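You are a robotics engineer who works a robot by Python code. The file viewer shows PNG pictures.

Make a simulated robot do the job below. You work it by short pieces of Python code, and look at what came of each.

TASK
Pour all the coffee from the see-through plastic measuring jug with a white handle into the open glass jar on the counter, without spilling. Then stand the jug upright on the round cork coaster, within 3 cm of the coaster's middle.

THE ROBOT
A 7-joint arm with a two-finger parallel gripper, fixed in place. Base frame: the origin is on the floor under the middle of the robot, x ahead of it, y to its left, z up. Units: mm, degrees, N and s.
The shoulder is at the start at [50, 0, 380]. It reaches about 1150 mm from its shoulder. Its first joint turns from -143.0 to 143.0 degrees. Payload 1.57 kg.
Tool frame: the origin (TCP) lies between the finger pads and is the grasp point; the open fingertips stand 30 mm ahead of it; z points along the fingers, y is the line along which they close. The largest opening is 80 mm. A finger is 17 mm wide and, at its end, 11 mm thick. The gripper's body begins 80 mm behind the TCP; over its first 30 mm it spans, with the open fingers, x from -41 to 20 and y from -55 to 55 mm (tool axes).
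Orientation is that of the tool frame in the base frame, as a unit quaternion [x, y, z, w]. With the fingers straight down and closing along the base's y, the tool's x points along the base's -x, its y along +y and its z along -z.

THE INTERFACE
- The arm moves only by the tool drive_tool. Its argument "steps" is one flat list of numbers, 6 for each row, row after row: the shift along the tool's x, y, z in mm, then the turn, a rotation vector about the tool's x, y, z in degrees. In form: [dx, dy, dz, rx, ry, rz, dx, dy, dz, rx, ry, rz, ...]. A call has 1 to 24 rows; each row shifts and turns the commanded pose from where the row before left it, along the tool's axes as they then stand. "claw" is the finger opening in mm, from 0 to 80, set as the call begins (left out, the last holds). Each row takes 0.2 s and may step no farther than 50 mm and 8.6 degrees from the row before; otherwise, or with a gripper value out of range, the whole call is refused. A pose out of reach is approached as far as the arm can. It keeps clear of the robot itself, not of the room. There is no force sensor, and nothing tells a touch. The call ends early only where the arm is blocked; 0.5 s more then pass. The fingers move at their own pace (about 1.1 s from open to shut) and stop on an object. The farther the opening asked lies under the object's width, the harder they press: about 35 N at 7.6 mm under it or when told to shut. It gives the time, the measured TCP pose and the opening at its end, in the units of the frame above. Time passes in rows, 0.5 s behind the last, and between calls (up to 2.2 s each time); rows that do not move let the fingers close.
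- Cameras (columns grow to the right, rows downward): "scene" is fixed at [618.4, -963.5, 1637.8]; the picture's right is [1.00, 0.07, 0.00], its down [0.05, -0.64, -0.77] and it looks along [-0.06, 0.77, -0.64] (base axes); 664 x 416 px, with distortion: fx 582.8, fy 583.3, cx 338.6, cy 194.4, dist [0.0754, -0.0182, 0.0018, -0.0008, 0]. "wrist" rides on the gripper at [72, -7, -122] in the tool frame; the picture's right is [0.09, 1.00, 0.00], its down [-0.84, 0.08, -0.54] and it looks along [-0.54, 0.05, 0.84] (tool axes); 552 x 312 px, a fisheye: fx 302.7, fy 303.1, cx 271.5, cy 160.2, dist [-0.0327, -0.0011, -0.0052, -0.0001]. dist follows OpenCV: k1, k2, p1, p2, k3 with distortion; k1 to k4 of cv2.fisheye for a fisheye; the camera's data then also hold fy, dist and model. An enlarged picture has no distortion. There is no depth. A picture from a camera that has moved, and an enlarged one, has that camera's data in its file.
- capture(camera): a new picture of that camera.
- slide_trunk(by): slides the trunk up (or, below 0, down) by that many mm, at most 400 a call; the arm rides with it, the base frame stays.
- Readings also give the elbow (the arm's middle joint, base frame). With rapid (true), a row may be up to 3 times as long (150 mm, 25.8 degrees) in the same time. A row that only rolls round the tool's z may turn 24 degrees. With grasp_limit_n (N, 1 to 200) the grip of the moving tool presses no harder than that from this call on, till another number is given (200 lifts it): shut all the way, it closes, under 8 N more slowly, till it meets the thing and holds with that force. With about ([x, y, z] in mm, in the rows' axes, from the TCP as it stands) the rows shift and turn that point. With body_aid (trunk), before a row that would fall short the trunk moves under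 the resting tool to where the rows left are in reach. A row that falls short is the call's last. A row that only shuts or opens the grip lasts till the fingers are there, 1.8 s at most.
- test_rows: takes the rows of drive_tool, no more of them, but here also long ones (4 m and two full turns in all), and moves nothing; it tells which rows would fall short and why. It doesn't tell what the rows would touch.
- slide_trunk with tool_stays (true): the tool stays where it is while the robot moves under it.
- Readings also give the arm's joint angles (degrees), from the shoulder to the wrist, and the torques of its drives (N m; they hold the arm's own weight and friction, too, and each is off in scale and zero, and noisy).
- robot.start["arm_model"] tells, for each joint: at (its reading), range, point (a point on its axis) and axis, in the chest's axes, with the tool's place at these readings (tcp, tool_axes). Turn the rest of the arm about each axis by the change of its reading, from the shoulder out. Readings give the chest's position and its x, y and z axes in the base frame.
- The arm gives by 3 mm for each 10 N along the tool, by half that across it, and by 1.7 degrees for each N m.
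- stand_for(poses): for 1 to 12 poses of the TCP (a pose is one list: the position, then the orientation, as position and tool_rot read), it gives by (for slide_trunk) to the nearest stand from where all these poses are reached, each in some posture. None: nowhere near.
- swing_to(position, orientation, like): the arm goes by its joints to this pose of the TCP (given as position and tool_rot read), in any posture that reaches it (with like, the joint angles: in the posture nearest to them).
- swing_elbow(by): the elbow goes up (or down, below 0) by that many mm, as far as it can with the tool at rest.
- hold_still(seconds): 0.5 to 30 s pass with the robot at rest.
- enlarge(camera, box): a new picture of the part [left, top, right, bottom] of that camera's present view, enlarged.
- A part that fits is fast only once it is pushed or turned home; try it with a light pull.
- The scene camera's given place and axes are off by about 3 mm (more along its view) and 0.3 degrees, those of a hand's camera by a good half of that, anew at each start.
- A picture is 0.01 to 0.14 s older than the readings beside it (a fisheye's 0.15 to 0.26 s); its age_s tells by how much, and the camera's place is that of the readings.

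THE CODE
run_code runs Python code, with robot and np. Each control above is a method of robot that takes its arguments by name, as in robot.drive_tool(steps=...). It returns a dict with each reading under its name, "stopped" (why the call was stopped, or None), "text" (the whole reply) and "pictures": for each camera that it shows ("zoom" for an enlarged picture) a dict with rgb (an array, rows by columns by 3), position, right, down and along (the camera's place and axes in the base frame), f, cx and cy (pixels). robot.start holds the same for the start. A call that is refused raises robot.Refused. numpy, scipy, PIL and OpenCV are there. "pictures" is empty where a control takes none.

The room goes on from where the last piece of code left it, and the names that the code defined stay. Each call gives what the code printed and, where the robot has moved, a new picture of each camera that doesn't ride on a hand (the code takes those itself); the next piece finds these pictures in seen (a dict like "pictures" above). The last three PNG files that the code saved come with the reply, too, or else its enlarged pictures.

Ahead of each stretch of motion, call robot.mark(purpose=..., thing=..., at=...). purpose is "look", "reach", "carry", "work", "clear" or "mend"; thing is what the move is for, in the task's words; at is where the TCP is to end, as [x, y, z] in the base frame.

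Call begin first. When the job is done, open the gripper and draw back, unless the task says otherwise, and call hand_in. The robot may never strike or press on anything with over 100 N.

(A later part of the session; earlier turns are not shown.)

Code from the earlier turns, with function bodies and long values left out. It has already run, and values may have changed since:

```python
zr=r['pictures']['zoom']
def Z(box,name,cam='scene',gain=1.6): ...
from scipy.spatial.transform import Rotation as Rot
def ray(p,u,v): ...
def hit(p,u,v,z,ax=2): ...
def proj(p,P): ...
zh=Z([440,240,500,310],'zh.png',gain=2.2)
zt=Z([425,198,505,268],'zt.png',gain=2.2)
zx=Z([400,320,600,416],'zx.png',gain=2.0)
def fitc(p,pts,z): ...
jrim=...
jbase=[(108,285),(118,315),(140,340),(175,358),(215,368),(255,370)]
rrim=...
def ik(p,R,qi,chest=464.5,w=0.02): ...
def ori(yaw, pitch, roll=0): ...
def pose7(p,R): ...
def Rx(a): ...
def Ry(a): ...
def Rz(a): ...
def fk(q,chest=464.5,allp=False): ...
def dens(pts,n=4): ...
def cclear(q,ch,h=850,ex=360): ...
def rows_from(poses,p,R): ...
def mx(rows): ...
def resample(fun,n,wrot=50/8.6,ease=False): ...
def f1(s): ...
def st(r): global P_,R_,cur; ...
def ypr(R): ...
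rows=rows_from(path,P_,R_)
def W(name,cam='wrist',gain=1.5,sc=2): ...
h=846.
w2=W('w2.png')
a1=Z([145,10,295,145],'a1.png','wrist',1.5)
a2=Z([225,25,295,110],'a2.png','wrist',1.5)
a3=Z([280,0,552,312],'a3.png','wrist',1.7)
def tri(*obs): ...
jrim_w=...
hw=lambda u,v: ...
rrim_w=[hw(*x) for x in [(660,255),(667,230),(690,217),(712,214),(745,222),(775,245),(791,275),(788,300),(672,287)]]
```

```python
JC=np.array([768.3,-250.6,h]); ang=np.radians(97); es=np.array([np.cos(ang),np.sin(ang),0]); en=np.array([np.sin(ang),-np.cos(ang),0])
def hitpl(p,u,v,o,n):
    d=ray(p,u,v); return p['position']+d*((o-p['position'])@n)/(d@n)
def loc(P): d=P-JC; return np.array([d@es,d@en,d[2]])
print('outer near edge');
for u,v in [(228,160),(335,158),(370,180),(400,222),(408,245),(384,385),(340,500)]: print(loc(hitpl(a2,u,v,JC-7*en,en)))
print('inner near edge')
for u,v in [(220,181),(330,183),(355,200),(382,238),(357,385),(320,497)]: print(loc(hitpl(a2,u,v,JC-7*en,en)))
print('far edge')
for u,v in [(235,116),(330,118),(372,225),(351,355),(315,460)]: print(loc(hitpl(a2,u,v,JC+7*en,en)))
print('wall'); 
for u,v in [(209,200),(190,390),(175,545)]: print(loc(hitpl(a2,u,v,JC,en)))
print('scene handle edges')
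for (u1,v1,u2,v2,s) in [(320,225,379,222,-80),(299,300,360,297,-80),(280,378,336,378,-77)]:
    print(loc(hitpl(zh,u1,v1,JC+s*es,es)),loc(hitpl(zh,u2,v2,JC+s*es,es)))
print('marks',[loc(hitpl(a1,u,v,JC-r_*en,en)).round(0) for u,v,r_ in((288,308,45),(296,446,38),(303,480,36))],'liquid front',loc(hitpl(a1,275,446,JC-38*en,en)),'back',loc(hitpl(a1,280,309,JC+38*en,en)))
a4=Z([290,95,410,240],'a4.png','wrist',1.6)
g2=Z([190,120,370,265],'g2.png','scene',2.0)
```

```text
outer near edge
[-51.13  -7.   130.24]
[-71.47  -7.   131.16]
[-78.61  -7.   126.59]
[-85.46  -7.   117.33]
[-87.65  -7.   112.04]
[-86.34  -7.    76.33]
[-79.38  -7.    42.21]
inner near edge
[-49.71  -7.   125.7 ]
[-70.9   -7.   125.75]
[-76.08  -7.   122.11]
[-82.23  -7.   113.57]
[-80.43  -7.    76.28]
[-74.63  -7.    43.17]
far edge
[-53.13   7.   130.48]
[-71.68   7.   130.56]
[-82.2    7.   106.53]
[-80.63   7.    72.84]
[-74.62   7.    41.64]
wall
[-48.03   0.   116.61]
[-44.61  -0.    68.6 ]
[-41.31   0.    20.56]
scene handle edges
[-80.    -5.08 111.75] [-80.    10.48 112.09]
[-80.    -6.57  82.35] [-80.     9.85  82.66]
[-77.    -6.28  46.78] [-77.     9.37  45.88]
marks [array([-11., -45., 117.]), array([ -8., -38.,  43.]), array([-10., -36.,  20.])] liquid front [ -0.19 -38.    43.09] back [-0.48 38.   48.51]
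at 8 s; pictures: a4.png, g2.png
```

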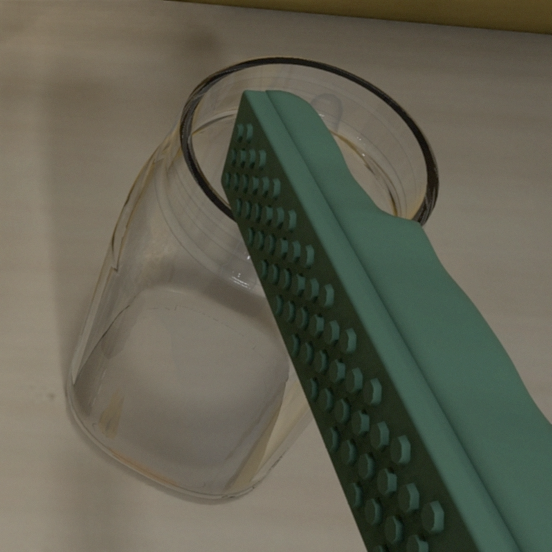

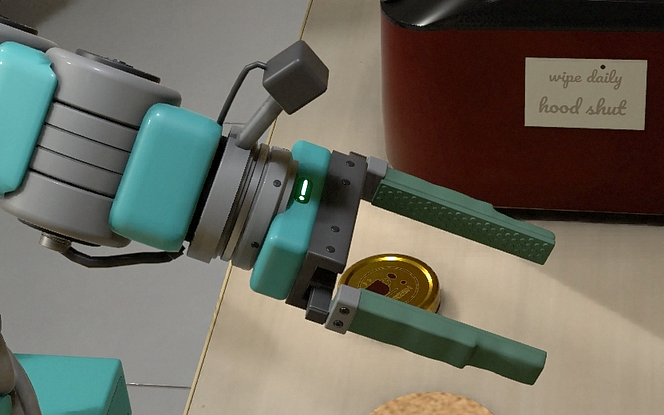

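```python
rrim_a4=[(186,130),(192,100),(215,75),(255,61),(300,63),(350,79),(395,110),(425,150),(432,190),(420,220),(200,180),(225,208)]
for z in (974,977,980,983): print(z,fitc(zr,rrim,z),fitc(a4,rrim_a4,z))
tl=lambda P:R_.T@(P-P_)
def hitt(p,u,v,ax,val): return tl(hitpl(p,u,v,P_+val*R_[:,ax],R_[:,ax]))
print('teal top',[hitt(g2,u,v,0,20) for u,v in((297,143),(330,150),(254,262),(290,278))])
print('rail top',[hitt(g2,u,v,0,15) for u,v in((333,152),(366,158),(307,265),(340,274))])
print('finger',[hitt(g2,u,v,0,8.5) for u,v in((362,290),(547,350),(540,368),(470,347),(358,315))])
print('flange',[hitt(g2,u,v,0,0) for u,v in((235,130),(198,258),(285,150),(245,268))])
print('rail wrist',[hitt(w2,*hw(u,v),0,15) for u,v in((205,503),(877,537))])
```

```text
974 (array([ 653.11, -403.57,   31.22]), np.float64(0.5970446547788129)) (array([ 652.21, -414.75,   32.15]), np.float64(0.6042134627492715))
977 (array([ 652.95, -406.1 ,   31.08]), np.float64(0.5943463511215867)) (array([ 649.51, -413.31,   31.66]), np.float64(0.5950679510761425))
980 (array([ 652.79, -408.63,   30.93]), np.float64(0.5916480474112547)) (array([ 646.82, -411.87,   31.18]), np.float64(0.5859224395596883))
983 (array([ 652.64, -411.16,   30.79]), np.float64(0.5889497436048607)) (array([ 644.12, -410.43,   30.69]), np.float64(0.5767769278924746))
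teal top [array([  20.  ,  -35.39, -112.26]), array([ 20.  , -39.17, -94.95]), array([  20.  ,   59.23, -117.06]), array([ 20.  ,  61.57, -98.87])]
rail top [array([ 15.  , -44.72, -92.51]), array([ 15.  , -49.37, -74.89]), array([ 15.  ,  43.78, -91.83]), array([ 15.  ,  42.17, -75.28])]
finger [array([  8.5 ,  40.77, -61.93]), array([ 8.5 , 38.14, 35.99]), array([ 8.5 , 52.14, 33.  ]), array([ 8.5 , 54.15, -3.99]), array([  8.5 ,  58.32, -61.45])]
flange [array([   0.  ,  -53.  , -143.23]), array([  -0.  ,   47.86, -141.34]), array([   0.  ,  -51.37, -115.33]), array([  -0.  ,   43.86, -118.57])]
rail wrist [array([ 15.  , -43.28, -82.41]), array([ 15.  ,  42.84, -82.17])]
at 8 s; pictures: none, as the robot has not moved
```

```python
JAR=np.array([649.,-411,979])
def jarpts(c=JAR):
    a=np.linspace(0,2*np.pi,60); out=[]
    for z,r in ((c[2],34),(c[2]-12,35),(c[2]-25,38),(c[2]-35,46),(c[2]-60,46),(c[2]-100,46)):
        out.append(np.c_[c[0]+r*np.cos(a),c[1]+r*np.sin(a),np.full(60,z)])
    out.append(np.array([[c[0]+x,c[1]+y,z] for x in (50,65,78) for y in (-8,8) for z in (880,915,945)]))
    return np.vstack(out)
def gdist(P,p,R,gap=30):
    L=(P-p)@R
    def box(lo,hi): return np.linalg.norm(np.maximum(np.maximum(np.array(lo)-L,L-np.array(hi)),0),axis=1).min()
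    def cyl(r,z0,z1): return np.hypot(np.maximum(np.hypot(L[:,0],L[:,1])-r,0),np.maximum(np.maximum(z0-L[:,2],L[:,2]-z1),0)).min()
    return np.array([box([-9,-gap/2-18,-80],[9,gap/2+18,30]),box([-20,-50,-120],[20,50,-80]),box([-42,-16,-125],[0,16,-80]),cyl(36,-160,-115),cyl(52,-215,-160),box([50,-27,-145],[95,13,-105])])
H=JC-84.5*es+2*en+[0,0,99]; print(H)
qc=np.array(cur['joint angles']); JP=jarpts()
for yaw in (7,3,0,-3,-6):
    for pit in (24,28,32,35):
        R=ori(yaw,pit); p=H-10*R[:,2]; q,e=ik(p,R,qc,573.)
        print(yaw,pit,gdist(JP,p,R).round(0),q.round(0),round(e,1),round(cclear(q,573.,846,361)))
```

```text
[ 780.58 -334.23  945.  ]
7 24 [26.  0.  8.  0.  4. 70.] [ 39.  15.   0.   6.  46.  22. 133.] 0.0 120
7 28 [29.  0. 10.  5. 12. 78.] [ 38.  16.   0.   2.  41.  25. 141.] 0.0 95
7 32 [31.  8. 10. 12. 21. 85.] [ 35.  20.   2.  -4.  36.  30. 149.] 4.5 48
7 35 [34. 14. 13. 17. 28. 91.] [ 35.  19.   2.  -4.  34.  30. 150.] 13.4 49
3 24 [28.  0. 13.  6. 11. 72.] [ 39.  14.  -1.   7.  45.  20. 135.] 0.0 134
3 28 [30.  1. 18. 11. 18. 79.] [ 38.  15.  -1.   4.  39.  23. 142.] 0.0 114
3 32 [32.  8. 20. 17. 26. 87.] [ 36.  18.   1.  -1.  33.  27. 150.] 0.1 73
3 35 [35. 13. 21. 22. 32. 92.] [ 34.  19.   2.  -4.  30.  30. 154.] 7.4 48
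0 24 [29.  0. 18. 12. 17. 74.] [ 39.  13.  -1.   8.  43.  19. 137.] 0.0 142
0 28 [31.  2. 22. 16. 23. 81.] [ 38.  14.  -1.   5.  37.  21. 144.] 0.0 124
0 32 [33.  9. 27. 21. 30. 88.] [ 36.  16.  -0.   1.  31.  25. 151.] 0.1 94
0 35 [36. 14. 27. 26. 36. 93.] [ 33.  19.   2.  -4.  27.  30. 156.] 3.3 48
-3 24 [31.  0. 23. 17. 23. 76.] [ 39.  12.  -2.   9.  42.  17. 139.] 0.0 148
-3 28 [33.  4. 27. 21. 29. 83.] [ 39.  13.  -2.   6.  36.  20. 147.] 0.0 132
-3 32 [35. 10. 30. 26. 35. 89.] [ 37.  15.  -1.   3.  29.  24. 153.] 0.0 106
-3 35 [37. 15. 33. 30. 41. 94.] [ 33.  18.   1.  -2.  25.  28. 158.] 0.2 62
-6 24 [34.  6. 29. 23. 30. 78.] [ 39.  12.  -3.  10.  40.  16. 143.] 0.0 153
-6 28 [35.  8. 32. 26. 35. 85.] [ 39.  13.  -3.   7.  34.  19. 150.] 0.0 138
-6 32 [37. 13. 34. 31. 40. 91.] [ 37.  15.  -2.   4.  27.  23. 155.] 0.0 115
-6 35 [39. 17. 37. 34. 46. 96.] [ 34.  17.  -0.  -0.  23.  26. 159.] 0.1 83
at 8 s; pictures: none, as the robot has not moved
```

```python
def lin(p0,R0_,p1,R1):
    rv=Rot.from_matrix(R0_.T@R1).as_rotvec()
    return lambda s:(p0+(p1-p0)*s,R0_@Rot.from_rotvec(rv*s).as_matrix())
RGp=ori(1,31.5); pPre=H-65*RGp[:,2]
path=resample(lin(P_,R_,pPre,RGp),10,ease=0.8)
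print(pPre,[round(gdist(JP,p,R,40).min()) for p,R in path])
rows=rows_from(path,P_,R_); print(mx(rows))
t=robot.test_rows(steps=rows+[0,0,25,0,0,0,0,0,28,0,0,0]); print(t['text'])
if 'every row' in t['text']:
    robot.mark(purpose='reach',thing='measuring jug (its white handle)',at=list(map(float,H-12*RGp[:,2])))
    st(robot.drive_tool(steps=rows,claw=27))
    print(cclear(np.array(cur['joint angles']),cur['chest position'][2],846,361))
    w3=W('w3.png'); b1=Z([200,30,350,180],'b1.png','wrist',1.5); g3=Z([290,190,510,390],'g3.png','scene',2.0)
```

```text
[ 725.17 -335.19  978.96] [70, 59, 46, 33, 22, 21, 21, 21, 22, 23]
(10, np.float64(26.3), np.float64(1.35))
every row is in reach
None 10.2 [ 725.9 -335.6  980.1] ypr [ 0.93 31.43  0.01] gap 26.8 q [46.8, 13.4, -3.7, 4.0, 40.7, 24.9, 147.0] tq [-0.47, -17.48, 3.29, -7.71, 0.93, -0.49, 0.05] ch 572.4
148.76701249702765
at 10 s; pictures: scene, w3.png, b1.png, g3.png
```

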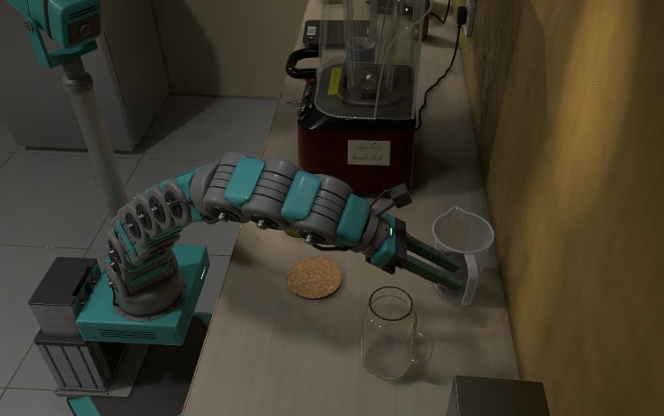

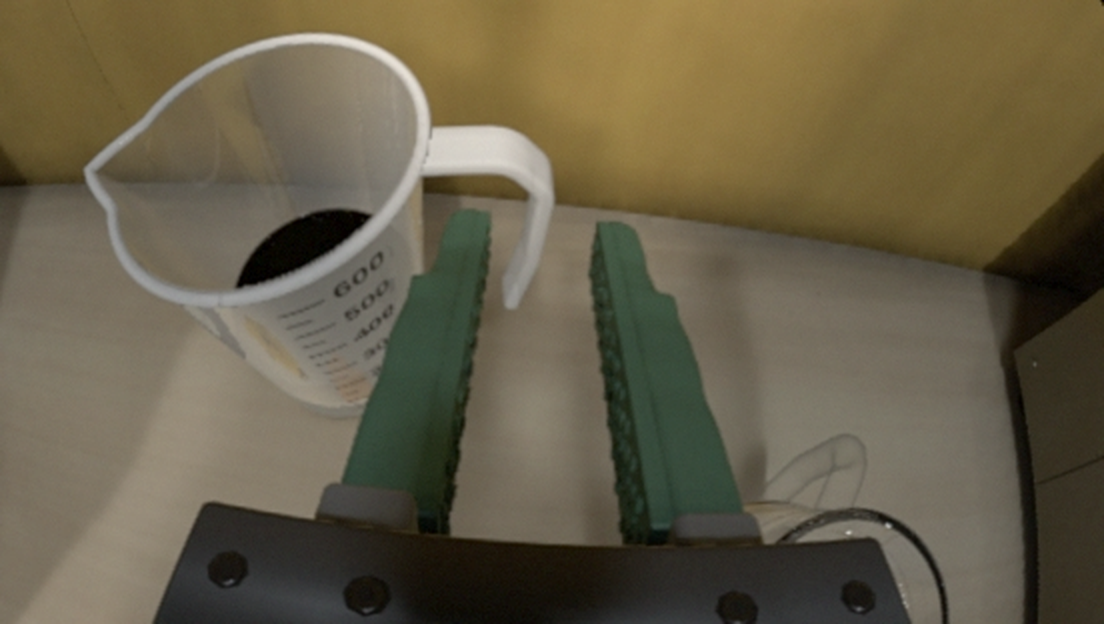

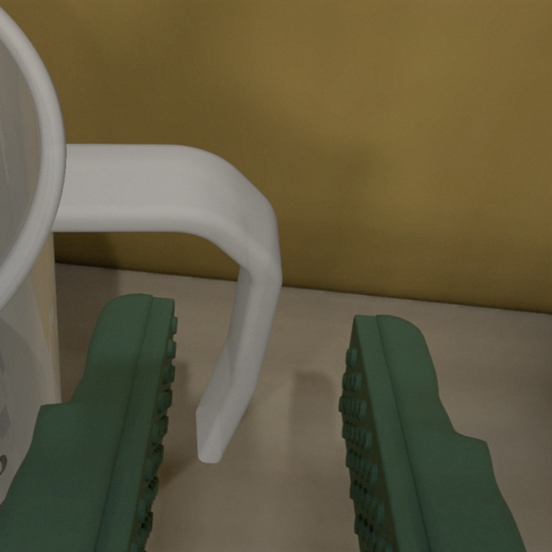

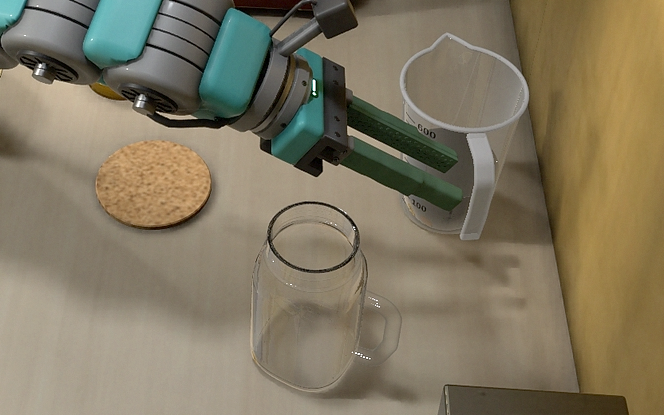

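```python
g=26.8/2
tipsT=np.array([[8.5,-g-1.3,30],[8.5,g+1.3,30]])
tips=P_+tipsT@R_.T
print('wrist tips pred',proj(b1,tips),'seen (174,299),(355,316)')
print('hit',hitt(b1,174,299,0,8.5),hitt(b1,355,316,0,8.5))
g4=Z([430,240,490,305],'g4.png','scene',2.2)
print('scene tips pred',proj(g4,tips))
print('handle tip (wrist-wrist)',tri((a2,330,502),(b1,209,462)))
print('inner corner',tri((a2,382,238),(b1,249,273)))
print('spout',tri((a1,56,175),(w3,*hw(88,170))),tri((zt,273,48),(w3,*hw(88,170))))
jr3=[hw(*x) for x in [(160,110),(210,68),(270,44),(320,39),(370,52),(408,85),(424,130),(410,185),(375,230),(320,270),(260,294),(200,299),(150,283),(120,248)]]
for z in (978,981,984,987): print(z,fitc(w3,jr3,z),fitc(a1,jrim_w,z)[0],fitc(zt,jrim,z)[0])
jar3=[hw(*x) for x in [(780,540),(815,520),(855,513),(890,522),(920,550),(938,585),(944,615)]]
for z in (974,977,980,983): print(z,fitc(w3,jar3,z),fitc(a4,rrim_a4,z)[0],fitc(zr,rrim,z)[0])
```

```text
wrist tips pred [[169.94 283.96]
 [353.44 300.33]] seen (174,299),(355,316)
hit [  8.5  -13.64  24.13] [ 8.5  14.45 23.75]
scene tips pred [[314.83 168.05]
 [326.95 258.46]]
handle tip (wrist-wrist) (array([ 764.03, -328.13,  893.97]), [np.float64(0.4), np.float64(0.4)])
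inner corner (array([ 765.51, -332.84,  963.77]), [np.float64(0.0), np.float64(0.0)])
spout (array([ 755.  , -188.92,  983.44]), [np.float64(0.6), np.float64(0.6)]) (array([ 763.41, -176.58,  972.16]), [np.float64(0.0), np.float64(0.0)])
978 (array([ 766.88, -249.51,   50.57]), np.float64(1.0541274470186934)) [ 772.91 -249.77   50.5 ] [ 769.92 -246.85   48.33]
981 (array([ 764.29, -251.45,   49.36]), np.float64(1.0289492440533508)) [ 768.3  -250.85   49.72] [ 769.24 -250.1    48.11]
984 (array([ 761.69, -253.39,   48.15]), np.float64(1.0037710410656189)) [ 763.69 -251.93   48.94] [ 768.55 -253.36   47.89]
987 (array([ 759.1 , -255.33,   46.94]), np.float64(0.9785928374861257)) [ 759.07 -253.01   48.16] [ 767.86 -256.62   47.67]
974 (array([ 643.45, -414.35,   33.57]), np.float64(0.31159094078650895)) [ 652.21 -414.75   32.15] [ 653.11 -403.57   31.22]
977 (array([ 643.8 , -412.42,   32.79]), np.float64(0.3043781875117091)) [ 649.51 -413.31   31.66] [ 652.95 -406.1    31.08]
980 (array([ 644.14, -410.48,   32.01]), np.float64(0.29716543402759754)) [ 646.82 -411.87   31.18] [ 652.79 -408.63   30.93]
983 (array([ 644.49, -408.55,   31.24]), np.float64(0.28995268094478277)) [ 644.12 -410.43   30.69] [ 652.64 -411.16   30.79]
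at 10 s; pictures: g4.png
```

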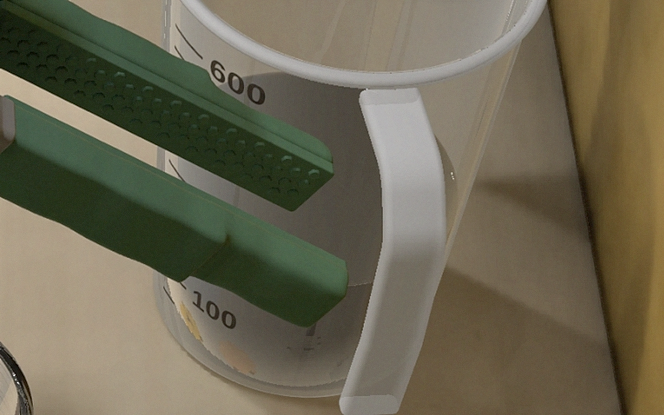

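```python
JAR=np.array([646.,-410,984]); JP=jarpts(JAR)
for adv in (38,42,46): print(adv,gdist(JP,P_+adv*R_[:,2],R_,27).round(1))
print(robot.test_rows(steps=[0,0,14,0,0,0]*3)['text'])
```

```text
38 [26.3  5.6 22.9 20.  35.7 86. ]
42 [27.8  5.6 22.8 18.7 32.5 85.3]
46 [29.7  5.6 22.8 17.6 29.3 84.9]
every row is in reach
at 10 s; pictures: scene
```

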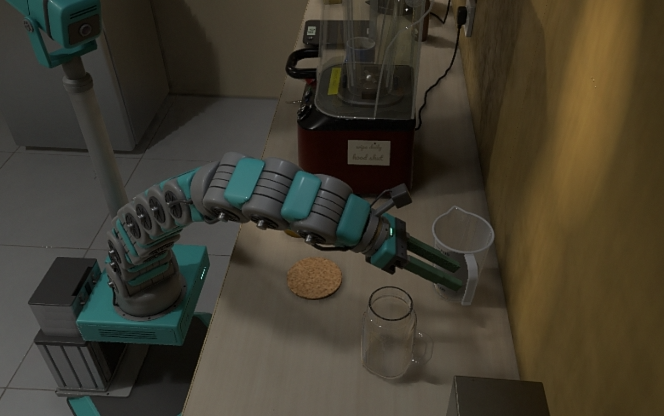

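```python
H=np.array([774.,-334.3,950.5]); qc=np.array(cur['joint angles'])
RGp=ori(0,33.5); pG=H-13*RGp[:,2]
q,e=ik(pG,RGp,qc,572.5); print(pG,q,e,cclear(q,572.5,848,358))
path=resample(lin(P_,R_,pG,RGp),5,ease=0.7)
print([gdist(JP,p,R,27).min().round(1) for p,R in path])
rows=rows_from(path,P_,R_); t=robot.test_rows(steps=rows); print(t['text'])
if 'every row' in t['text'] and cclear(q,572.5,848,358)>90:
    robot.mark(purpose='reach',thing='measuring jug (its white handle)',at=list(map(float,pG)))
    st(robot.drive_tool(steps=rows))
    print(cclear(np.array(cur['joint angles']),cur['chest position'][2],848,358))
    b2=Z([200,50,350,200],'b2.png','wrist',1.5); g5=Z([430,240,490,305],'g5.png','scene',2.2); g3=Z([290,190,510,390],'g3.png','scene',2.0)
```

```text
[ 763.16 -334.3   957.68] [ 38.75  17.31  -1.27  -1.09  31.21  27.5  154.5 ] 0.04266136058063861 78.33046076478618
[np.float64(18.3), np.float64(13.7), np.float64(8.5), np.float64(8.7), np.float64(9.3)]
every row is in reach
at 10 s; pictures: scene
```

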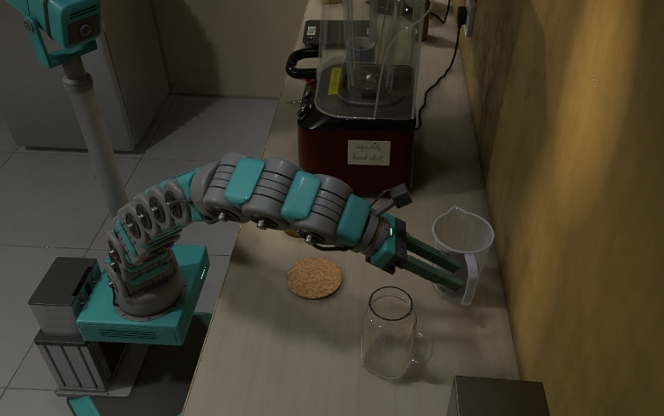

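```python
for yw,pt in ((-1,32),(-2,32),(-2,32.5),(-3,32.5),(-4,32.5)):
    R=ori(yw,pt); p=H-13*R[:,2]; q,e=ik(p,R,qc,572.5)
    print(yw,pt,q.round(0),round(cclear(q,572.5,848,358)),min(gdist(JP,a,b,27).min().round(1) for a,b in resample(lin(P_,R_,p,R),8)))
RGp=ori(-1,32.3); pG=H-13*RGp[:,2]
q,e=ik(pG,RGp,qc,572.5); print(pG,cclear(q,572.5,848,358))
path=resample(lin(P_,R_,pG,RGp),5,ease=0.7)
rows=rows_from(path,P_,R_); t=robot.test_rows(steps=rows); print(t['text'])
if 'every row' in t['text'] and cclear(q,572.5,848,358)>88:
    robot.mark(purpose='reach',thing='measuring jug (its white handle)',at=list(map(float,pG)))
    st(robot.drive_tool(steps=rows))
    print(cclear(np.array(cur['joint angles']),cur['chest position'][2],848,358))
    b2=Z([200,50,350,200],'b2.png','wrist',1.5); g5=Z([430,240,490,305],'g5.png','scene',2.2); g3=Z([290,190,510,390],'g3.png','scene',2.0)
```

```text
-1 32 [ 43.  16.  -4.   2.  35.  25. 153.] 104 6.5
-2 32 [ 43.  15.  -4.   2.  35.  24. 153.] 107 6.9
-2 32.5 [ 43.  16.  -4.   2.  33.  25. 154.] 103 7.3
-3 32.5 [ 43.  15.  -4.   2.  33.  25. 155.] 106 7.6
-4 32.5 [ 43.  15.  -5.   2.  33.  24. 156.] 109 7.9
[ 763.01 -334.11  957.45] 100.52799567232654
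every row is in reach
None 11.8 [ 761.4 -334.3  956.2] ypr [-1.18 32.36 -0.01] gap 26.8 q [47.9, 15.9, -6.1, 0.8, 37.3, 25.3, 154.8] tq [-0.08, -20.02, 3.38, -5.77, 0.71, -0.76, 0.02] ch 572.6
102.76111063035742
at 12 s; pictures: scene, b2.png, g5.png, g3.png
```

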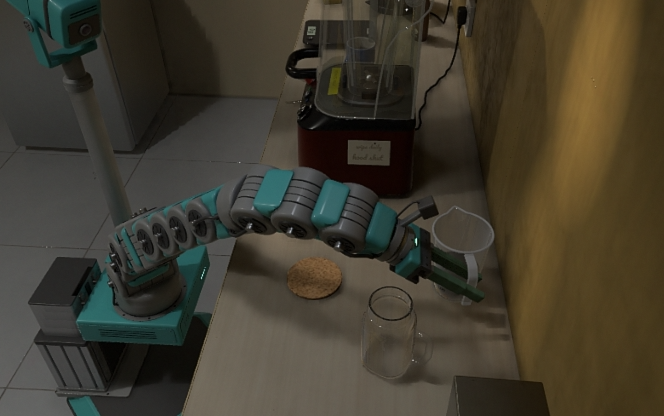

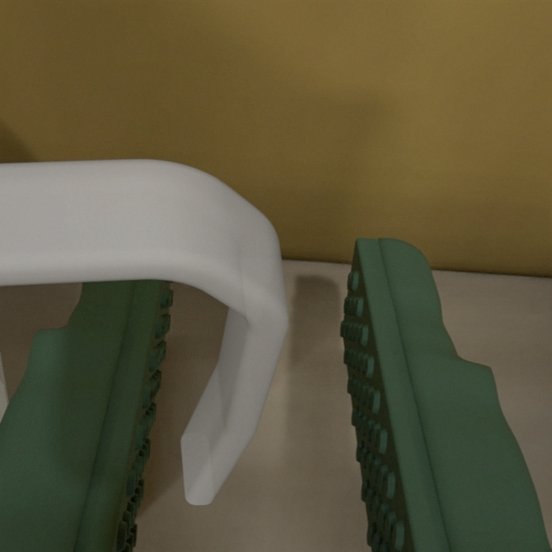

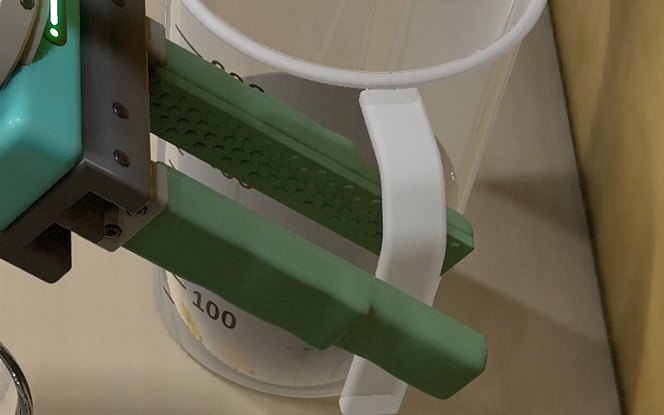

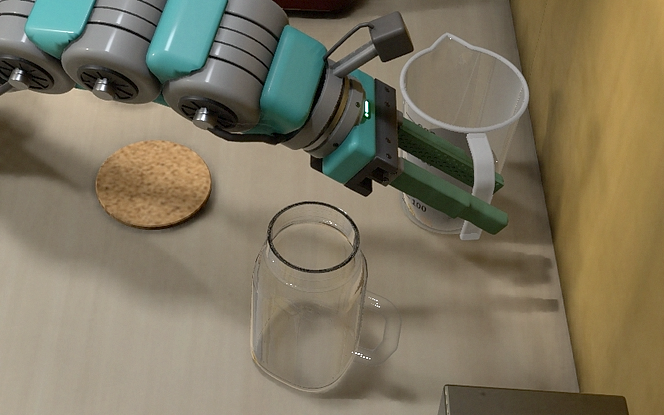

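```python
print('inner corner in tool',tl(tri((a2,382,238),(b1,249,273),(b2,246,316))[0]),tri((a2,382,238),(b1,249,273),(b2,246,316)))
print('tip',tri((a2,330,502),(b1,209,462),(b2,199,504)))
w4=W('w4.png')
robot.mark(purpose='reach',thing='measuring jug (its white handle)',at=list(map(float,P_)))
st(robot.drive_tool(steps=[0,0,0,0,0,0],claw=0))
w5=W('w5.png'); g6=Z([415,195,515,315],'g6.png','scene',2.0)
```

```text
inner corner in tool [ 8.49 -1.65  0.04] (array([ 766.  , -332.74,  963.35]), [np.float64(0.1), np.float64(0.2), np.float64(0.2)])
tip (array([ 763.78, -328.03,  894.25]), [np.float64(0.3), np.float64(0.5), np.float64(0.2)])
None 12.8 [ 760.3 -333.2  957.4] ypr [-0.76 32.52  0.28] gap 4.9 q [47.8, 16.0, -6.0, 0.7, 37.3, 25.5, 155.0] tq [-1.35, -17.43, 1.91, -3.51, 0.63, -0.63, 0.03] ch 572.6
at 13 s; pictures: scene, w4.png, w5.png, g6.png
```

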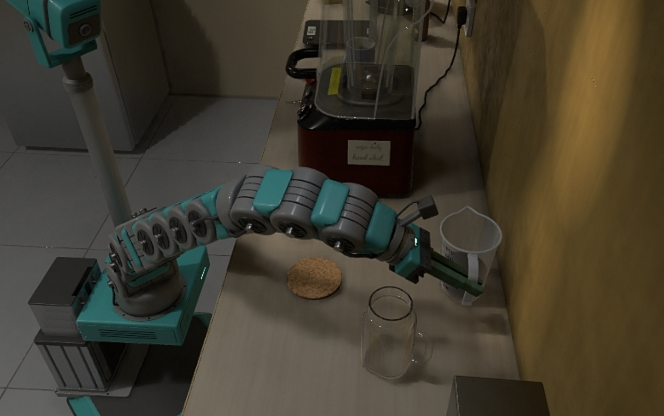

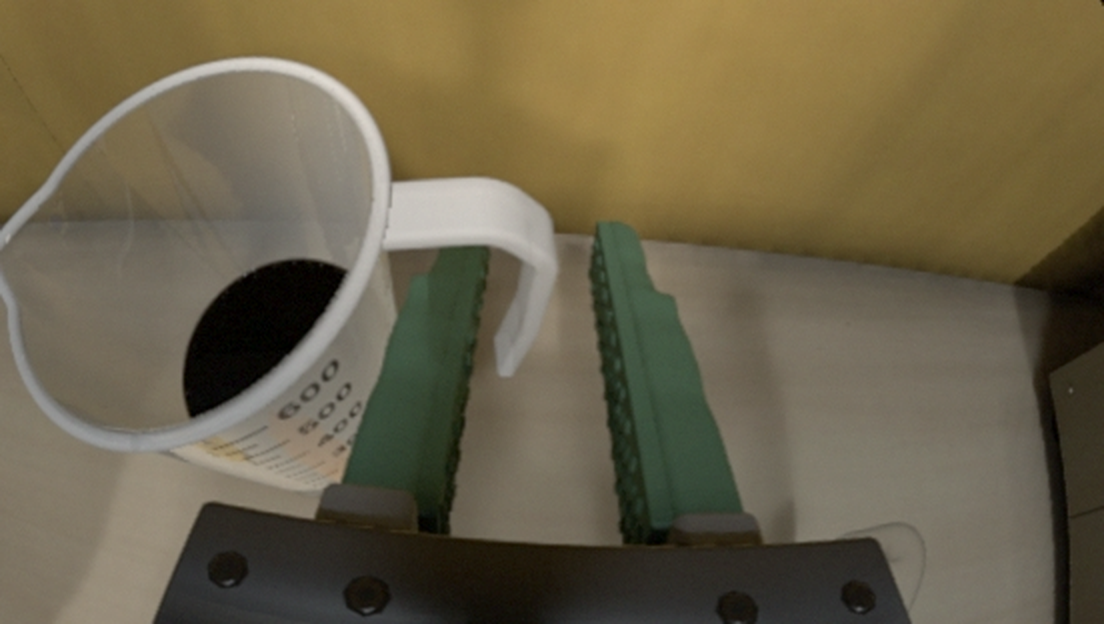

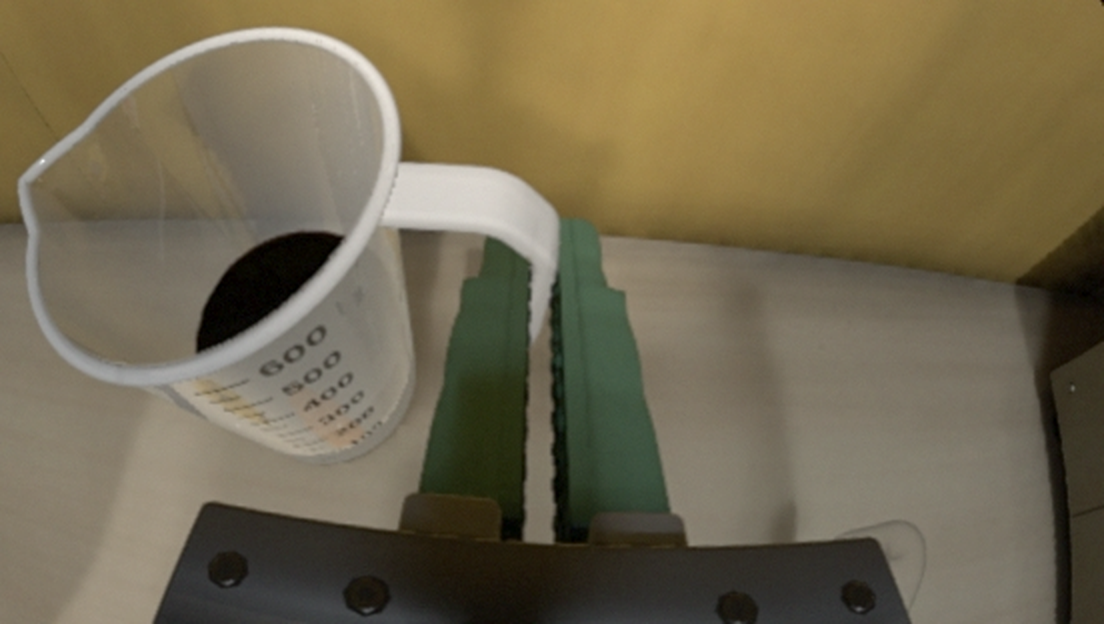

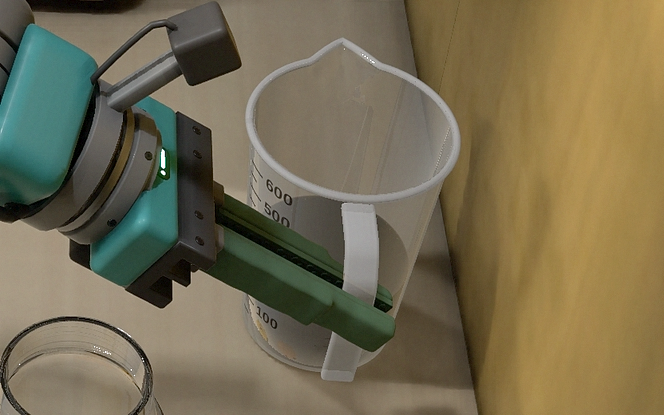

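```python
jr5=[hw(*x) for x in [(110,104),(160,68),(220,42),(280,34),(330,44),(372,78),(391,130),(386,180),(365,235),(320,290),(260,335),(200,364),(140,376),(90,366),(50,330),(34,280)]]
jr6=[(250,120),(256,95),(278,72),(305,61),(395,68),(430,88),(452,118),(456,150),(440,178),(405,195),(365,200),(320,192),(280,172),(257,146)]
for z in (983,986,989): print(z,fitc(w5,jr5,z),hit(w5,*hw(24,185),z),'|',fitc(g6,jr6,z),hit(g6,343,41,z))
# volume model
zz,xx,yy=np.meshgrid(np.arange(3.5,136,1.),np.arange(-48,66,1.),np.arange(-48,48.1,1.),indexing='ij')
rr=36.5+(46-36.5)*zz/136
ins=(np.hypot(xx,yy)<rr)|((zz>105)&(xx>0)&(np.abs(yy)<16)&(xx<rr+(zz-105)/31*17*(1-np.abs(yy)/16)))
Xi,Zi=xx[ins],zz[ins]
print('ml at 117, 44',(Zi<117).sum()/1e3,(Zi<44).sum()/1e3)
for th in range(50,100,4):
    t=np.radians(th); hh=-Xi*np.sin(t)+Zi*np.cos(t); print(th,(hh<-63*np.sin(t)+136*np.cos(t)).sum()/1e3,end=' | ')
sp=Z([0,40,110,190],'sp.png','wrist',1.6)
```

```text
983 (array([ 775.75, -251.12,   49.3 ]), np.float64(0.6244697070565479)) [ 775.47 -188.13  983.  ] | (array([ 781.92, -251.31,   48.72]), np.float64(0.8929343030668804)) [ 783.15 -189.75  983.  ]
986 (array([ 773.41, -253.45,   47.81]), np.float64(0.6055654779293675)) [ 773.13 -192.37  986.  ] | (array([ 781.17, -254.58,   48.5 ]), np.float64(0.8888432778155391)) [ 782.4 -193.3  986. ]
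989 (array([ 771.06, -255.79,   46.32]), np.float64(0.5866612487102927)) [ 770.79 -196.61  989.  ] | (array([ 780.42, -257.84,   48.27]), np.float64(0.8847522537312642)) [ 781.64 -196.84  989.  ]
ml at 117, 44 595.882 187.501
50 284.835 | 54 227.733 | 58 168.658 | 62 115.238 | 66 69.751 | 70 34.151 | 74 9.872 | 78 0.176 | 82 0.0 | 86 0.0 | 90 0.0 | 94 0.0 | 98 0.0 |
at 13 s; pictures: sp.png
```

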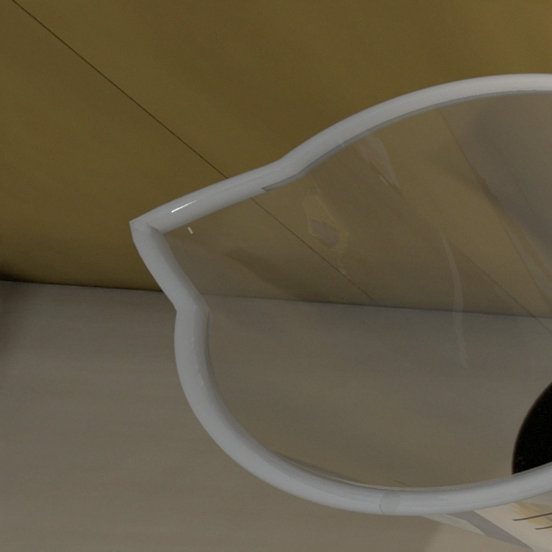

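```python
from scipy.interpolate import CubicSpline, PchipInterpolator
def JR(psi,th): return Rz(np.radians(psi))@Ry(np.radians(th))
C0=np.array([776.5,-253.8,848.]); psi0=89.5; LIP=np.array([63.5,0,137.])
Pg,Rg=P_.copy(),R_.copy()
RJ=Rg.T@JR(psi0,0); CJ=Rg.T@(C0-Pg)     # jug in the tool frame
def tool_from_base(C,psi,th=0):
    R=JR(psi,th)@RJ.T; return np.array(C,float)-R@CJ,R
def tool_from_lip(L,psi,th): return tool_from_base(np.array(L)-JR(psi,th)@LIP,psi,th)
a=np.linspace(0,2*np.pi,40)
JUG=np.vstack([np.c_[(38+11*z/138)*np.cos(a),(38+11*z/138)*np.sin(a),np.full(40,z)] for z in np.linspace(0,139,15)]+[[[47+19*s,0,105+32*s] for s in np.linspace(0,1,8)],[[-s,y,z] for s,z in((79,42),(83,60),(87,78),(88,113),(72,132)) for y in(-8,8)]])
def jugw(p,R): return p+(CJ+JUG@RJ.T)@R.T
def jardist(X):
    r=np.hypot(X[:,0]-JAR[0],X[:,1]-JAR[1]); z=X[:,2]
    d1=np.hypot(np.maximum(r-34,0),np.maximum(z-JAR[2]-1,0)); d2=np.hypot(np.maximum(r-47,0),np.maximum(z-JAR[2]+25,0))
    return min(d1.min(),d2.min())
PSI=45.; eh=np.array([np.cos(np.radians(PSI)),np.sin(np.radians(PSI)),0])
def lipat(th): return JAR+eh*np.interp(th,[40,56,80,110],[-14,-10,-8,-3])+[0,0,np.interp(th,[40,56,70,110],[24,17,15,15])]
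Cpre=lipat(40)-JR(PSI,40)@LIP; print(Cpre)
WP=np.array([[*C0,psi0,0],[768,-251,864,88.5,0],[720,-244,895,84,0],[630,-250,915,74,0],[548,-315,918,60,0],[522,-405,922,50,10],[*Cpre,PSI,40]])
def spl(WP):
    d=np.r_[0,np.cumsum(np.linalg.norm(np.diff(WP[:,:3],axis=0),axis=1)+2.5*np.abs(np.diff(WP[:,4])))]; d/=d[-1]
    c=PchipInterpolator(d,WP); return lambda s:tool_from_base(c(s)[:3],c(s)[3],c(s)[4])
fc=spl(WP); carry=resample(fc,24,wrot=3,ease=0.85)
def check(path,q,every=1):
    for i,(p,R) in enumerate(path):
        q,e=ik(p,R,q,572.6); X=jugw(p,R)
        if i%every==0 or i==len(path)-1: print(i,p.round(0),ypr(R).round(0),q.round(0),'e%.1f ctr%.0f jug-jar %.0f grip-jar %.0f ymin %.0f zmin %.0f'%(e,cclear(q,572.6,848,358),jardist(X),gdist(JP,p,R,6).min(),X[:,1].min(),X[:,2].min()))
    return q
q=check(carry,np.array(cur['joint angles']))
pour=[tool_from_lip(lipat(t),PSI,t) for t in range(50,116,10)]
q=check(pour,q)
print(mx(rows_from(carry,P_,R_)))
print(robot.test_rows(steps=rows_from(carry[1:4]+carry[5::2]+pour,P_,R_))['text'])
```

```text
[ 539.43 -516.57  943.87]
0 [ 758. -332.  962.] [-1. 33.  0.] [ 48.  16.  -6.   1.  37.  26. 155.] e0.0 ctr102 jug-jar 91 grip-jar 9 ymin -341 zmin 852
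1 [ 754. -331.  968.] [-1. 33.  0.] [ 47.  16.  -6.   0.  36.  26. 156.] e0.0 ctr104 jug-jar 89 grip-jar 13 ymin -340 zmin 859
2 [ 747. -329.  977.] [-2. 33.  0.] [ 48.  15.  -6.   1.  37.  26. 157.] e0.0 ctr113 jug-jar 83 grip-jar 20 ymin -338 zmin 868
3 [ 735. -327.  986.] [-3. 33.  0.] [ 50.  14.  -7.   2.  38.  26. 157.] e0.0 ctr130 jug-jar 76 grip-jar 28 ymin -336 zmin 876
4 [ 720. -324.  995.] [-4. 33.  0.] [ 52.  13.  -7.   3.  40.  25. 156.] e0.0 ctr151 jug-jar 66 grip-jar 37 ymin -334 zmin 885
5 [ 702. -322. 1002.] [-6. 33.  0.] [ 54.  11.  -8.   5.  42.  24. 155.] e0.0 ctr175 jug-jar 56 grip-jar 48 ymin -332 zmin 893
6 [ 680. -321. 1009.] [-8. 33.  0.] [ 55.   9.  -8.   7.  44.  24. 154.] e0.0 ctr198 jug-jar 47 grip-jar 43 ymin -332 zmin 900
7 [ 656. -321. 1015.] [-10.  33.   0.] [ 56.   8.  -8.   9.  45.  23. 152.] e0.0 ctr219 jug-jar 40 grip-jar 37 ymin -333 zmin 906
8 [ 630. -321. 1020.] [-12.  33.   0.] [ 57.   6.  -8.  11.  45.  23. 151.] e0.0 ctr239 jug-jar 36 grip-jar 32 ymin -334 zmin 911
9 [ 602. -322. 1024.] [-15.  33.   0.] [ 58.   4.  -8.  12.  46.  22. 150.] e0.0 ctr256 jug-jar 38 grip-jar 39 ymin -336 zmin 914
10 [ 574. -325. 1025.] [-19.  33.   0.] [ 59.   3.  -8.  14.  45.  22. 150.] e0.0 ctr269 jug-jar 45 grip-jar 51 ymin -341 zmin 916
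11 [ 547. -336. 1026.] [-22.  33.   0.] [ 60.   2.  -8.  15.  45.  21. 150.] e0.0 ctr269 jug-jar 54 grip-jar 65 ymin -353 zmin 917
12 [ 522. -352. 1026.] [-26.  33.   0.] [ 62.   1.  -8.  16.  44.  21. 151.] e0.0 ctr270 jug-jar 57 grip-jar 81 ymin -369 zmin 917
13 [ 500. -370. 1027.] [-29.  33.   0.] [ 64.   1.  -7.  16.  43.  21. 152.] e0.0 ctr271 jug-jar 50 grip-jar 91 ymin -389 zmin 918
14 [ 483. -393. 1029.] [-34.  33.  -1.] [ 67.   1.  -8.  16.  41.  21. 153.] e0.0 ctr273 jug-jar 42 grip-jar 100 ymin -412 zmin 918
15 [ 473. -416. 1035.] [-40.  32.  -5.] [ 69.   1.  -9.  15.  38.  21. 156.] e0.0 ctr278 jug-jar 36 grip-jar 111 ymin -438 zmin 917
16 [ 472. -440. 1043.] [-46.  32. -11.] [ 72.   2. -10.  13.  35.  21. 158.] e0.0 ctr270 jug-jar 31 grip-jar 119 ymin -464 zmin 915
17 [ 479. -459. 1052.] [-52.  31. -18.] [ 74.   3. -12.  11.  30.  21. 160.] e0.0 ctr258 jug-jar 28 grip-jar 123 ymin -488 zmin 915
18 [ 489. -475. 1060.] [-57.  30. -25.] [ 75.   4. -13.   9.  25.  22. 163.] e0.0 ctr244 jug-jar 28 grip-jar 126 ymin -508 zmin 915
19 [ 501. -485. 1067.] [-61.  28. -31.] [ 75.   6. -14.   7.  18.  23. 164.] e0.0 ctr230 jug-jar 27 grip-jar 127 ymin -523 zmin 916
20 [ 513. -492. 1072.] [-64.  27. -36.] [ 74.   7. -15.   5.  12.  24. 165.] e0.0 ctr216 jug-jar 23 grip-jar 126 ymin -533 zmin 917
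21 [ 523. -496. 1076.] [-66.  26. -40.] [ 72.   8. -15.   3.   6.  25. 165.] e0.0 ctr204 jug-jar 18 grip-jar 125 ymin -541 zmin 918
22 [ 531. -498. 1078.] [-67.  25. -43.] [ 71.   9. -15.   2.   2.  26. 165.] e0.0 ctr194 jug-jar 15 grip-jar 123 ymin -547 zmin 919
23 [ 535. -499. 1079.] [-67.  24. -45.] [ 69.  10. -15.   2.  -1.  26. 164.] e0.0 ctr188 jug-jar 13 grip-jar 122 ymin -550 zmin 919
0 [ 547. -487. 1095.] [-71.  20. -54.] [ 65.  11. -15.   1. -11.  27. 159.] e0.0 ctr169 jug-jar 13 grip-jar 121 ymin -553 zmin 935
1 [ 561. -473. 1111.] [-74.  15. -64.] [ 60.  12. -15.  -0. -21.  27. 154.] e0.0 ctr150 jug-jar 13 grip-jar 120 ymin -553 zmin 954
2 [ 576. -458. 1124.] [-76.  10. -73.] [ 57.  12. -16.  -0. -30.  27. 149.] e0.0 ctr133 jug-jar 12 grip-jar 119 ymin -551 zmin 976
3 [ 593. -441. 1135.] [-77.   5. -81.] [ 55.  13. -17.  -0. -37.  26. 144.] e0.0 ctr119 jug-jar 12 grip-jar 118 ymin -546 zmin 997
4 [ 611. -423. 1142.] [-78.  -0. -90.] [ 54.  13. -18.  -0. -43.  26. 140.] e0.0 ctr108 jug-jar 12 grip-jar 116 ymin -538 zmin 996
5 [ 630. -404. 1145.] [-77.  -6. -98.] [ 56.  13. -21.   0. -47.  25. 137.] e0.0 ctr99 jug-jar 12 grip-jar 113 ymin -528 zmin 997
6 [ 649. -385. 1143.] [ -76.  -11. -107.] [ 58.  13. -23.   1. -50.  24. 134.] e0.0 ctr90 jug-jar 12 grip-jar 109 ymin -516 zmin 997
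(24, np.float64(29.2), np.float64(6.31))
every row is in reach
at 13 s; pictures: scene
```

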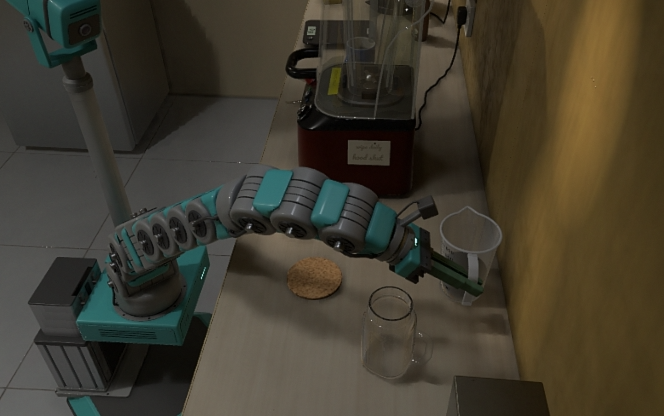

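```python
for ps in (15,30,45,60,75):
    PSI=ps; eh=np.array([np.cos(np.radians(PSI)),np.sin(np.radians(PSI)),0]); print('psi',ps)
    q=np.array([69,10,-15,2,0,26,160.])
    for t in (40,60,80,95,110):
        p,R=tool_from_lip(lipat(t),PSI,t); q,e=ik(p,R,q,572.6)
        # reach margin: how far up can the pose go
        m=0
        for dz in range(5,80,5):
            if ik(p+[0,0,dz],R,q,572.6)[1]>1: break
            m=dz
        print('  ',t,q.round(0),round(e,1),'ctr',round(cclear(q,572.6,848,358)),'up-margin',m,'ymin',jugw(p,R)[:,1].min().round())
```

```text
psi 15
   40 [ 22.  16.  -3.  -4. -65.  36. 172.] 3.5 ctr 66 up-margin 0 ymin -486.0
   60 [ 18.  17.  -3.  -2. -77.  34. 161.] 29.0 ctr 53 up-margin 0 ymin -488.0
   80 [ 15.  18.  -3.  -2. -88.  32. 147.] 46.9 ctr 28 up-margin 0 ymin -487.0
   95 [ 14.  19.  -3.  -1. -95.  30. 138.] 54.3 ctr 7 up-margin 0 ymin -482.0
   110 [  13.   20.   -3.   -1. -101.   28.  129.] 55.4 ctr 0 up-margin 0 ymin -475.0
psi 30
   40 [ 64.  14. -17.  -5. -24.  35. 172.] 0.0 ctr 125 up-margin 25 ymin -521.0
   60 [ 23.  16.  -3.  -3. -63.  31. 153.] 2.4 ctr 73 up-margin 0 ymin -524.0
   80 [ 18.  17.  -3.  -2. -76.  29. 142.] 12.3 ctr 48 up-margin 0 ymin -520.0
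   95 [ 15.  18.  -3.  -2. -84.  27. 134.] 14.3 ctr 27 up-margin 0 ymin -511.0
   110 [ 13.  19.  -3.  -1. -92.  26. 126.] 10.7 ctr 6 up-margin 0 ymin -498.0
psi 45
   40 [ 69.  10. -15.   2.  -1.  26. 164.] 0.0 ctr 188 up-margin 35 ymin -550.0
   60 [ 60.  12. -15.   0. -21.  27. 154.] 0.0 ctr 151 up-margin 25 ymin -553.0
   80 [ 54.  13. -16.  -0. -37.  26. 144.] 0.0 ctr 121 up-margin 25 ymin -546.0
   95 [ 54.  13. -19.   0. -45.  25. 139.] 0.0 ctr 104 up-margin 40 ymin -533.0
   110 [ 58.  13. -23.   1. -50.  24. 134.] 0.0 ctr 92 up-margin 60 ymin -516.0
psi 60
   40 [ 68.  12. -11.   1.  10.  24. 148.] 0.0 ctr 188 up-margin 20 ymin -574.0
   60 [ 73.  10. -16.   1.   4.  22. 142.] 0.0 ctr 181 up-margin 35 ymin -574.0
   80 [ 79.   8. -22.   1.   0.  20. 138.] 0.0 ctr 171 up-margin 55 ymin -563.0
   95 [ 86.   5. -26.   2.   1.  17. 135.] 0.0 ctr 160 up-margin 75 ymin -547.0
   110 [ 88.   2. -30.   5.   1.  13. 133.] 0.0 ctr 140 up-margin 75 ymin -527.0
psi 75
   40 [ 48.  16.   1.  -4.  10.  27. 129.] 5.7 ctr 135 up-margin 0 ymin -590.0
   60 [ 63.  19. -10. -10.   5.  29. 126.] 0.0 ctr 108 up-margin 25 ymin -585.0
   80 [ 74.  20. -19. -13.  -6.  28. 119.] 0.0 ctr 88 up-margin 65 ymin -570.0
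   95 [ 82.  20. -26. -14. -15.  26. 112.] 0.0 ctr 74 up-margin 75 ymin -552.0
   110 [ 90.  20. -34. -15. -24.  24. 106.] 0.0 ctr 59 up-margin 75 ymin -532.0
at 13 s; pictures: none, as the robot has not moved
```

```python
PSI=52.; eh=np.array([np.cos(np.radians(PSI)),np.sin(np.radians(PSI)),0])
WP1=np.array([[*C0,psi0,0],[770,-252,862,88.7,0],[735,-246,888,85.5,0],[690,-245,903,81,0]])
lift=resample(spl(WP1),9,wrot=3,ease=0.8)
check(lift,np.array(cur['joint angles']))
rows=rows_from(lift,P_,R_); t=robot.test_rows(steps=rows); print(t['text'])
if 'every row' in t['text']:
    robot.mark(purpose='carry',thing='measuring jug',at=list(map(float,tool_from_lip(lipat(40),PSI,40)[0])))
    st(robot.drive_tool(steps=rows))
    w6=W('w6.png'); g7=Z([330,130,500,310],'g7.png','scene',2.0)
```

```text
0 [ 758. -333.  962.] [-1. 33.  0.] [ 47.  16.  -6.   0.  37.  26. 156.] e0.0 ctr101 jug-jar 91 grip-jar 10 ymin -341 zmin 853
1 [ 753. -331.  971.] [-2. 33.  0.] [ 47.  16.  -5.   0.  36.  26. 157.] e0.0 ctr105 jug-jar 87 grip-jar 15 ymin -340 zmin 862
2 [ 742. -329.  982.] [-3. 33.  0.] [ 49.  15.  -6.   1.  37.  26. 157.] e0.0 ctr120 jug-jar 80 grip-jar 24 ymin -338 zmin 872
3 [ 727. -326.  991.] [-4. 33.  0.] [ 51.  13.  -7.   3.  39.  25. 156.] e0.0 ctr142 jug-jar 69 grip-jar 33 ymin -336 zmin 882
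4 [ 710. -324.  999.] [-5. 33.  0.] [ 53.  12.  -8.   4.  41.  25. 155.] e0.0 ctr165 jug-jar 59 grip-jar 43 ymin -334 zmin 890
5 [ 693. -323. 1005.] [-7. 33.  0.] [ 54.  10.  -8.   6.  43.  24. 154.] e0.0 ctr184 jug-jar 51 grip-jar 45 ymin -334 zmin 896
6 [ 678. -322. 1009.] [-8. 33.  0.] [ 55.   9.  -8.   7.  44.  24. 153.] e0.0 ctr199 jug-jar 45 grip-jar 42 ymin -333 zmin 900
7 [ 668. -321. 1012.] [-9. 33.  0.] [ 56.   8.  -8.   8.  45.  23. 153.] e0.0 ctr209 jug-jar 42 grip-jar 39 ymin -333 zmin 902
8 [ 662. -321. 1012.] [-9. 33.  0.] [ 56.   8.  -8.   8.  45.  23. 152.] e0.0 ctr214 jug-jar 41 grip-jar 38 ymin -333 zmin 903
every row is in reach
None 15.5 [ 662.2 -322.4 1012.1] ypr [-9.71 32.51 -0.55] gap 3.7 q [47.4, 8.0, -4.6, 9.0, 36.1, 22.5, 152.0] tq [-0.73, -20.96, 4.71, -12.15, 1.14, -2.19, 0.14] ch 572.6
at 16 s; pictures: scene, w6.png, g7.png
```

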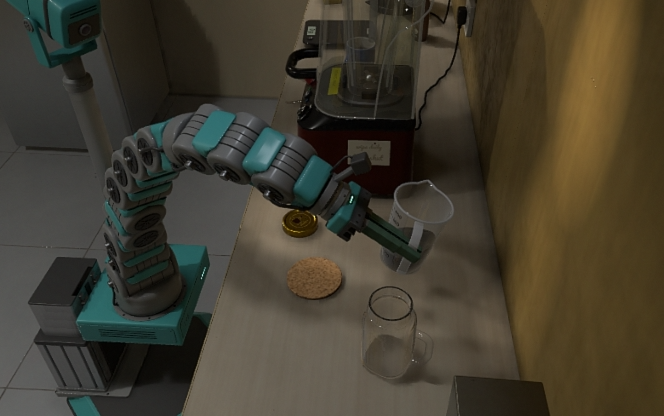

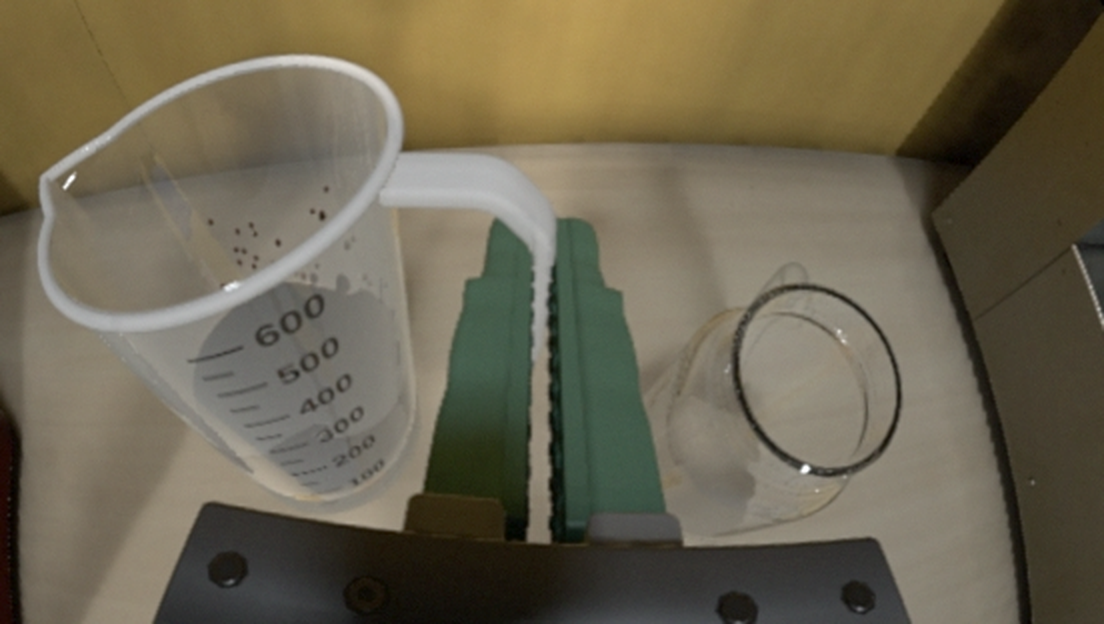

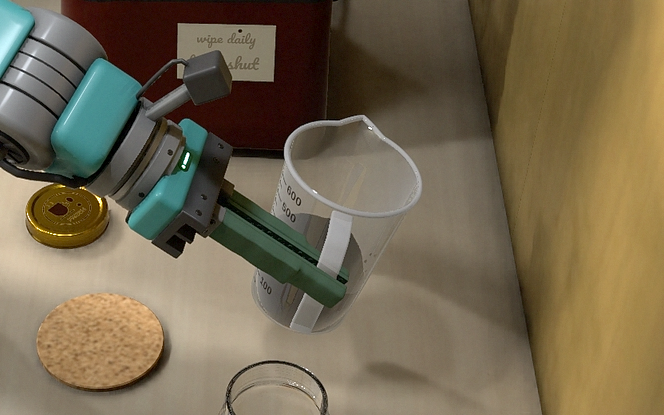

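```python
g8=Z([372,172,462,282],'g8.png','scene',2.0)
w7=W('w7.png')
c1=Z([200,60,330,200],'c1.png','wrist',1.6)
print(np.abs(w7['rgb'].astype(float)-w6['rgb']).mean())
```

```text
4.983205979809241
at 18 s; pictures: g8.png, w7.png, c1.png
```

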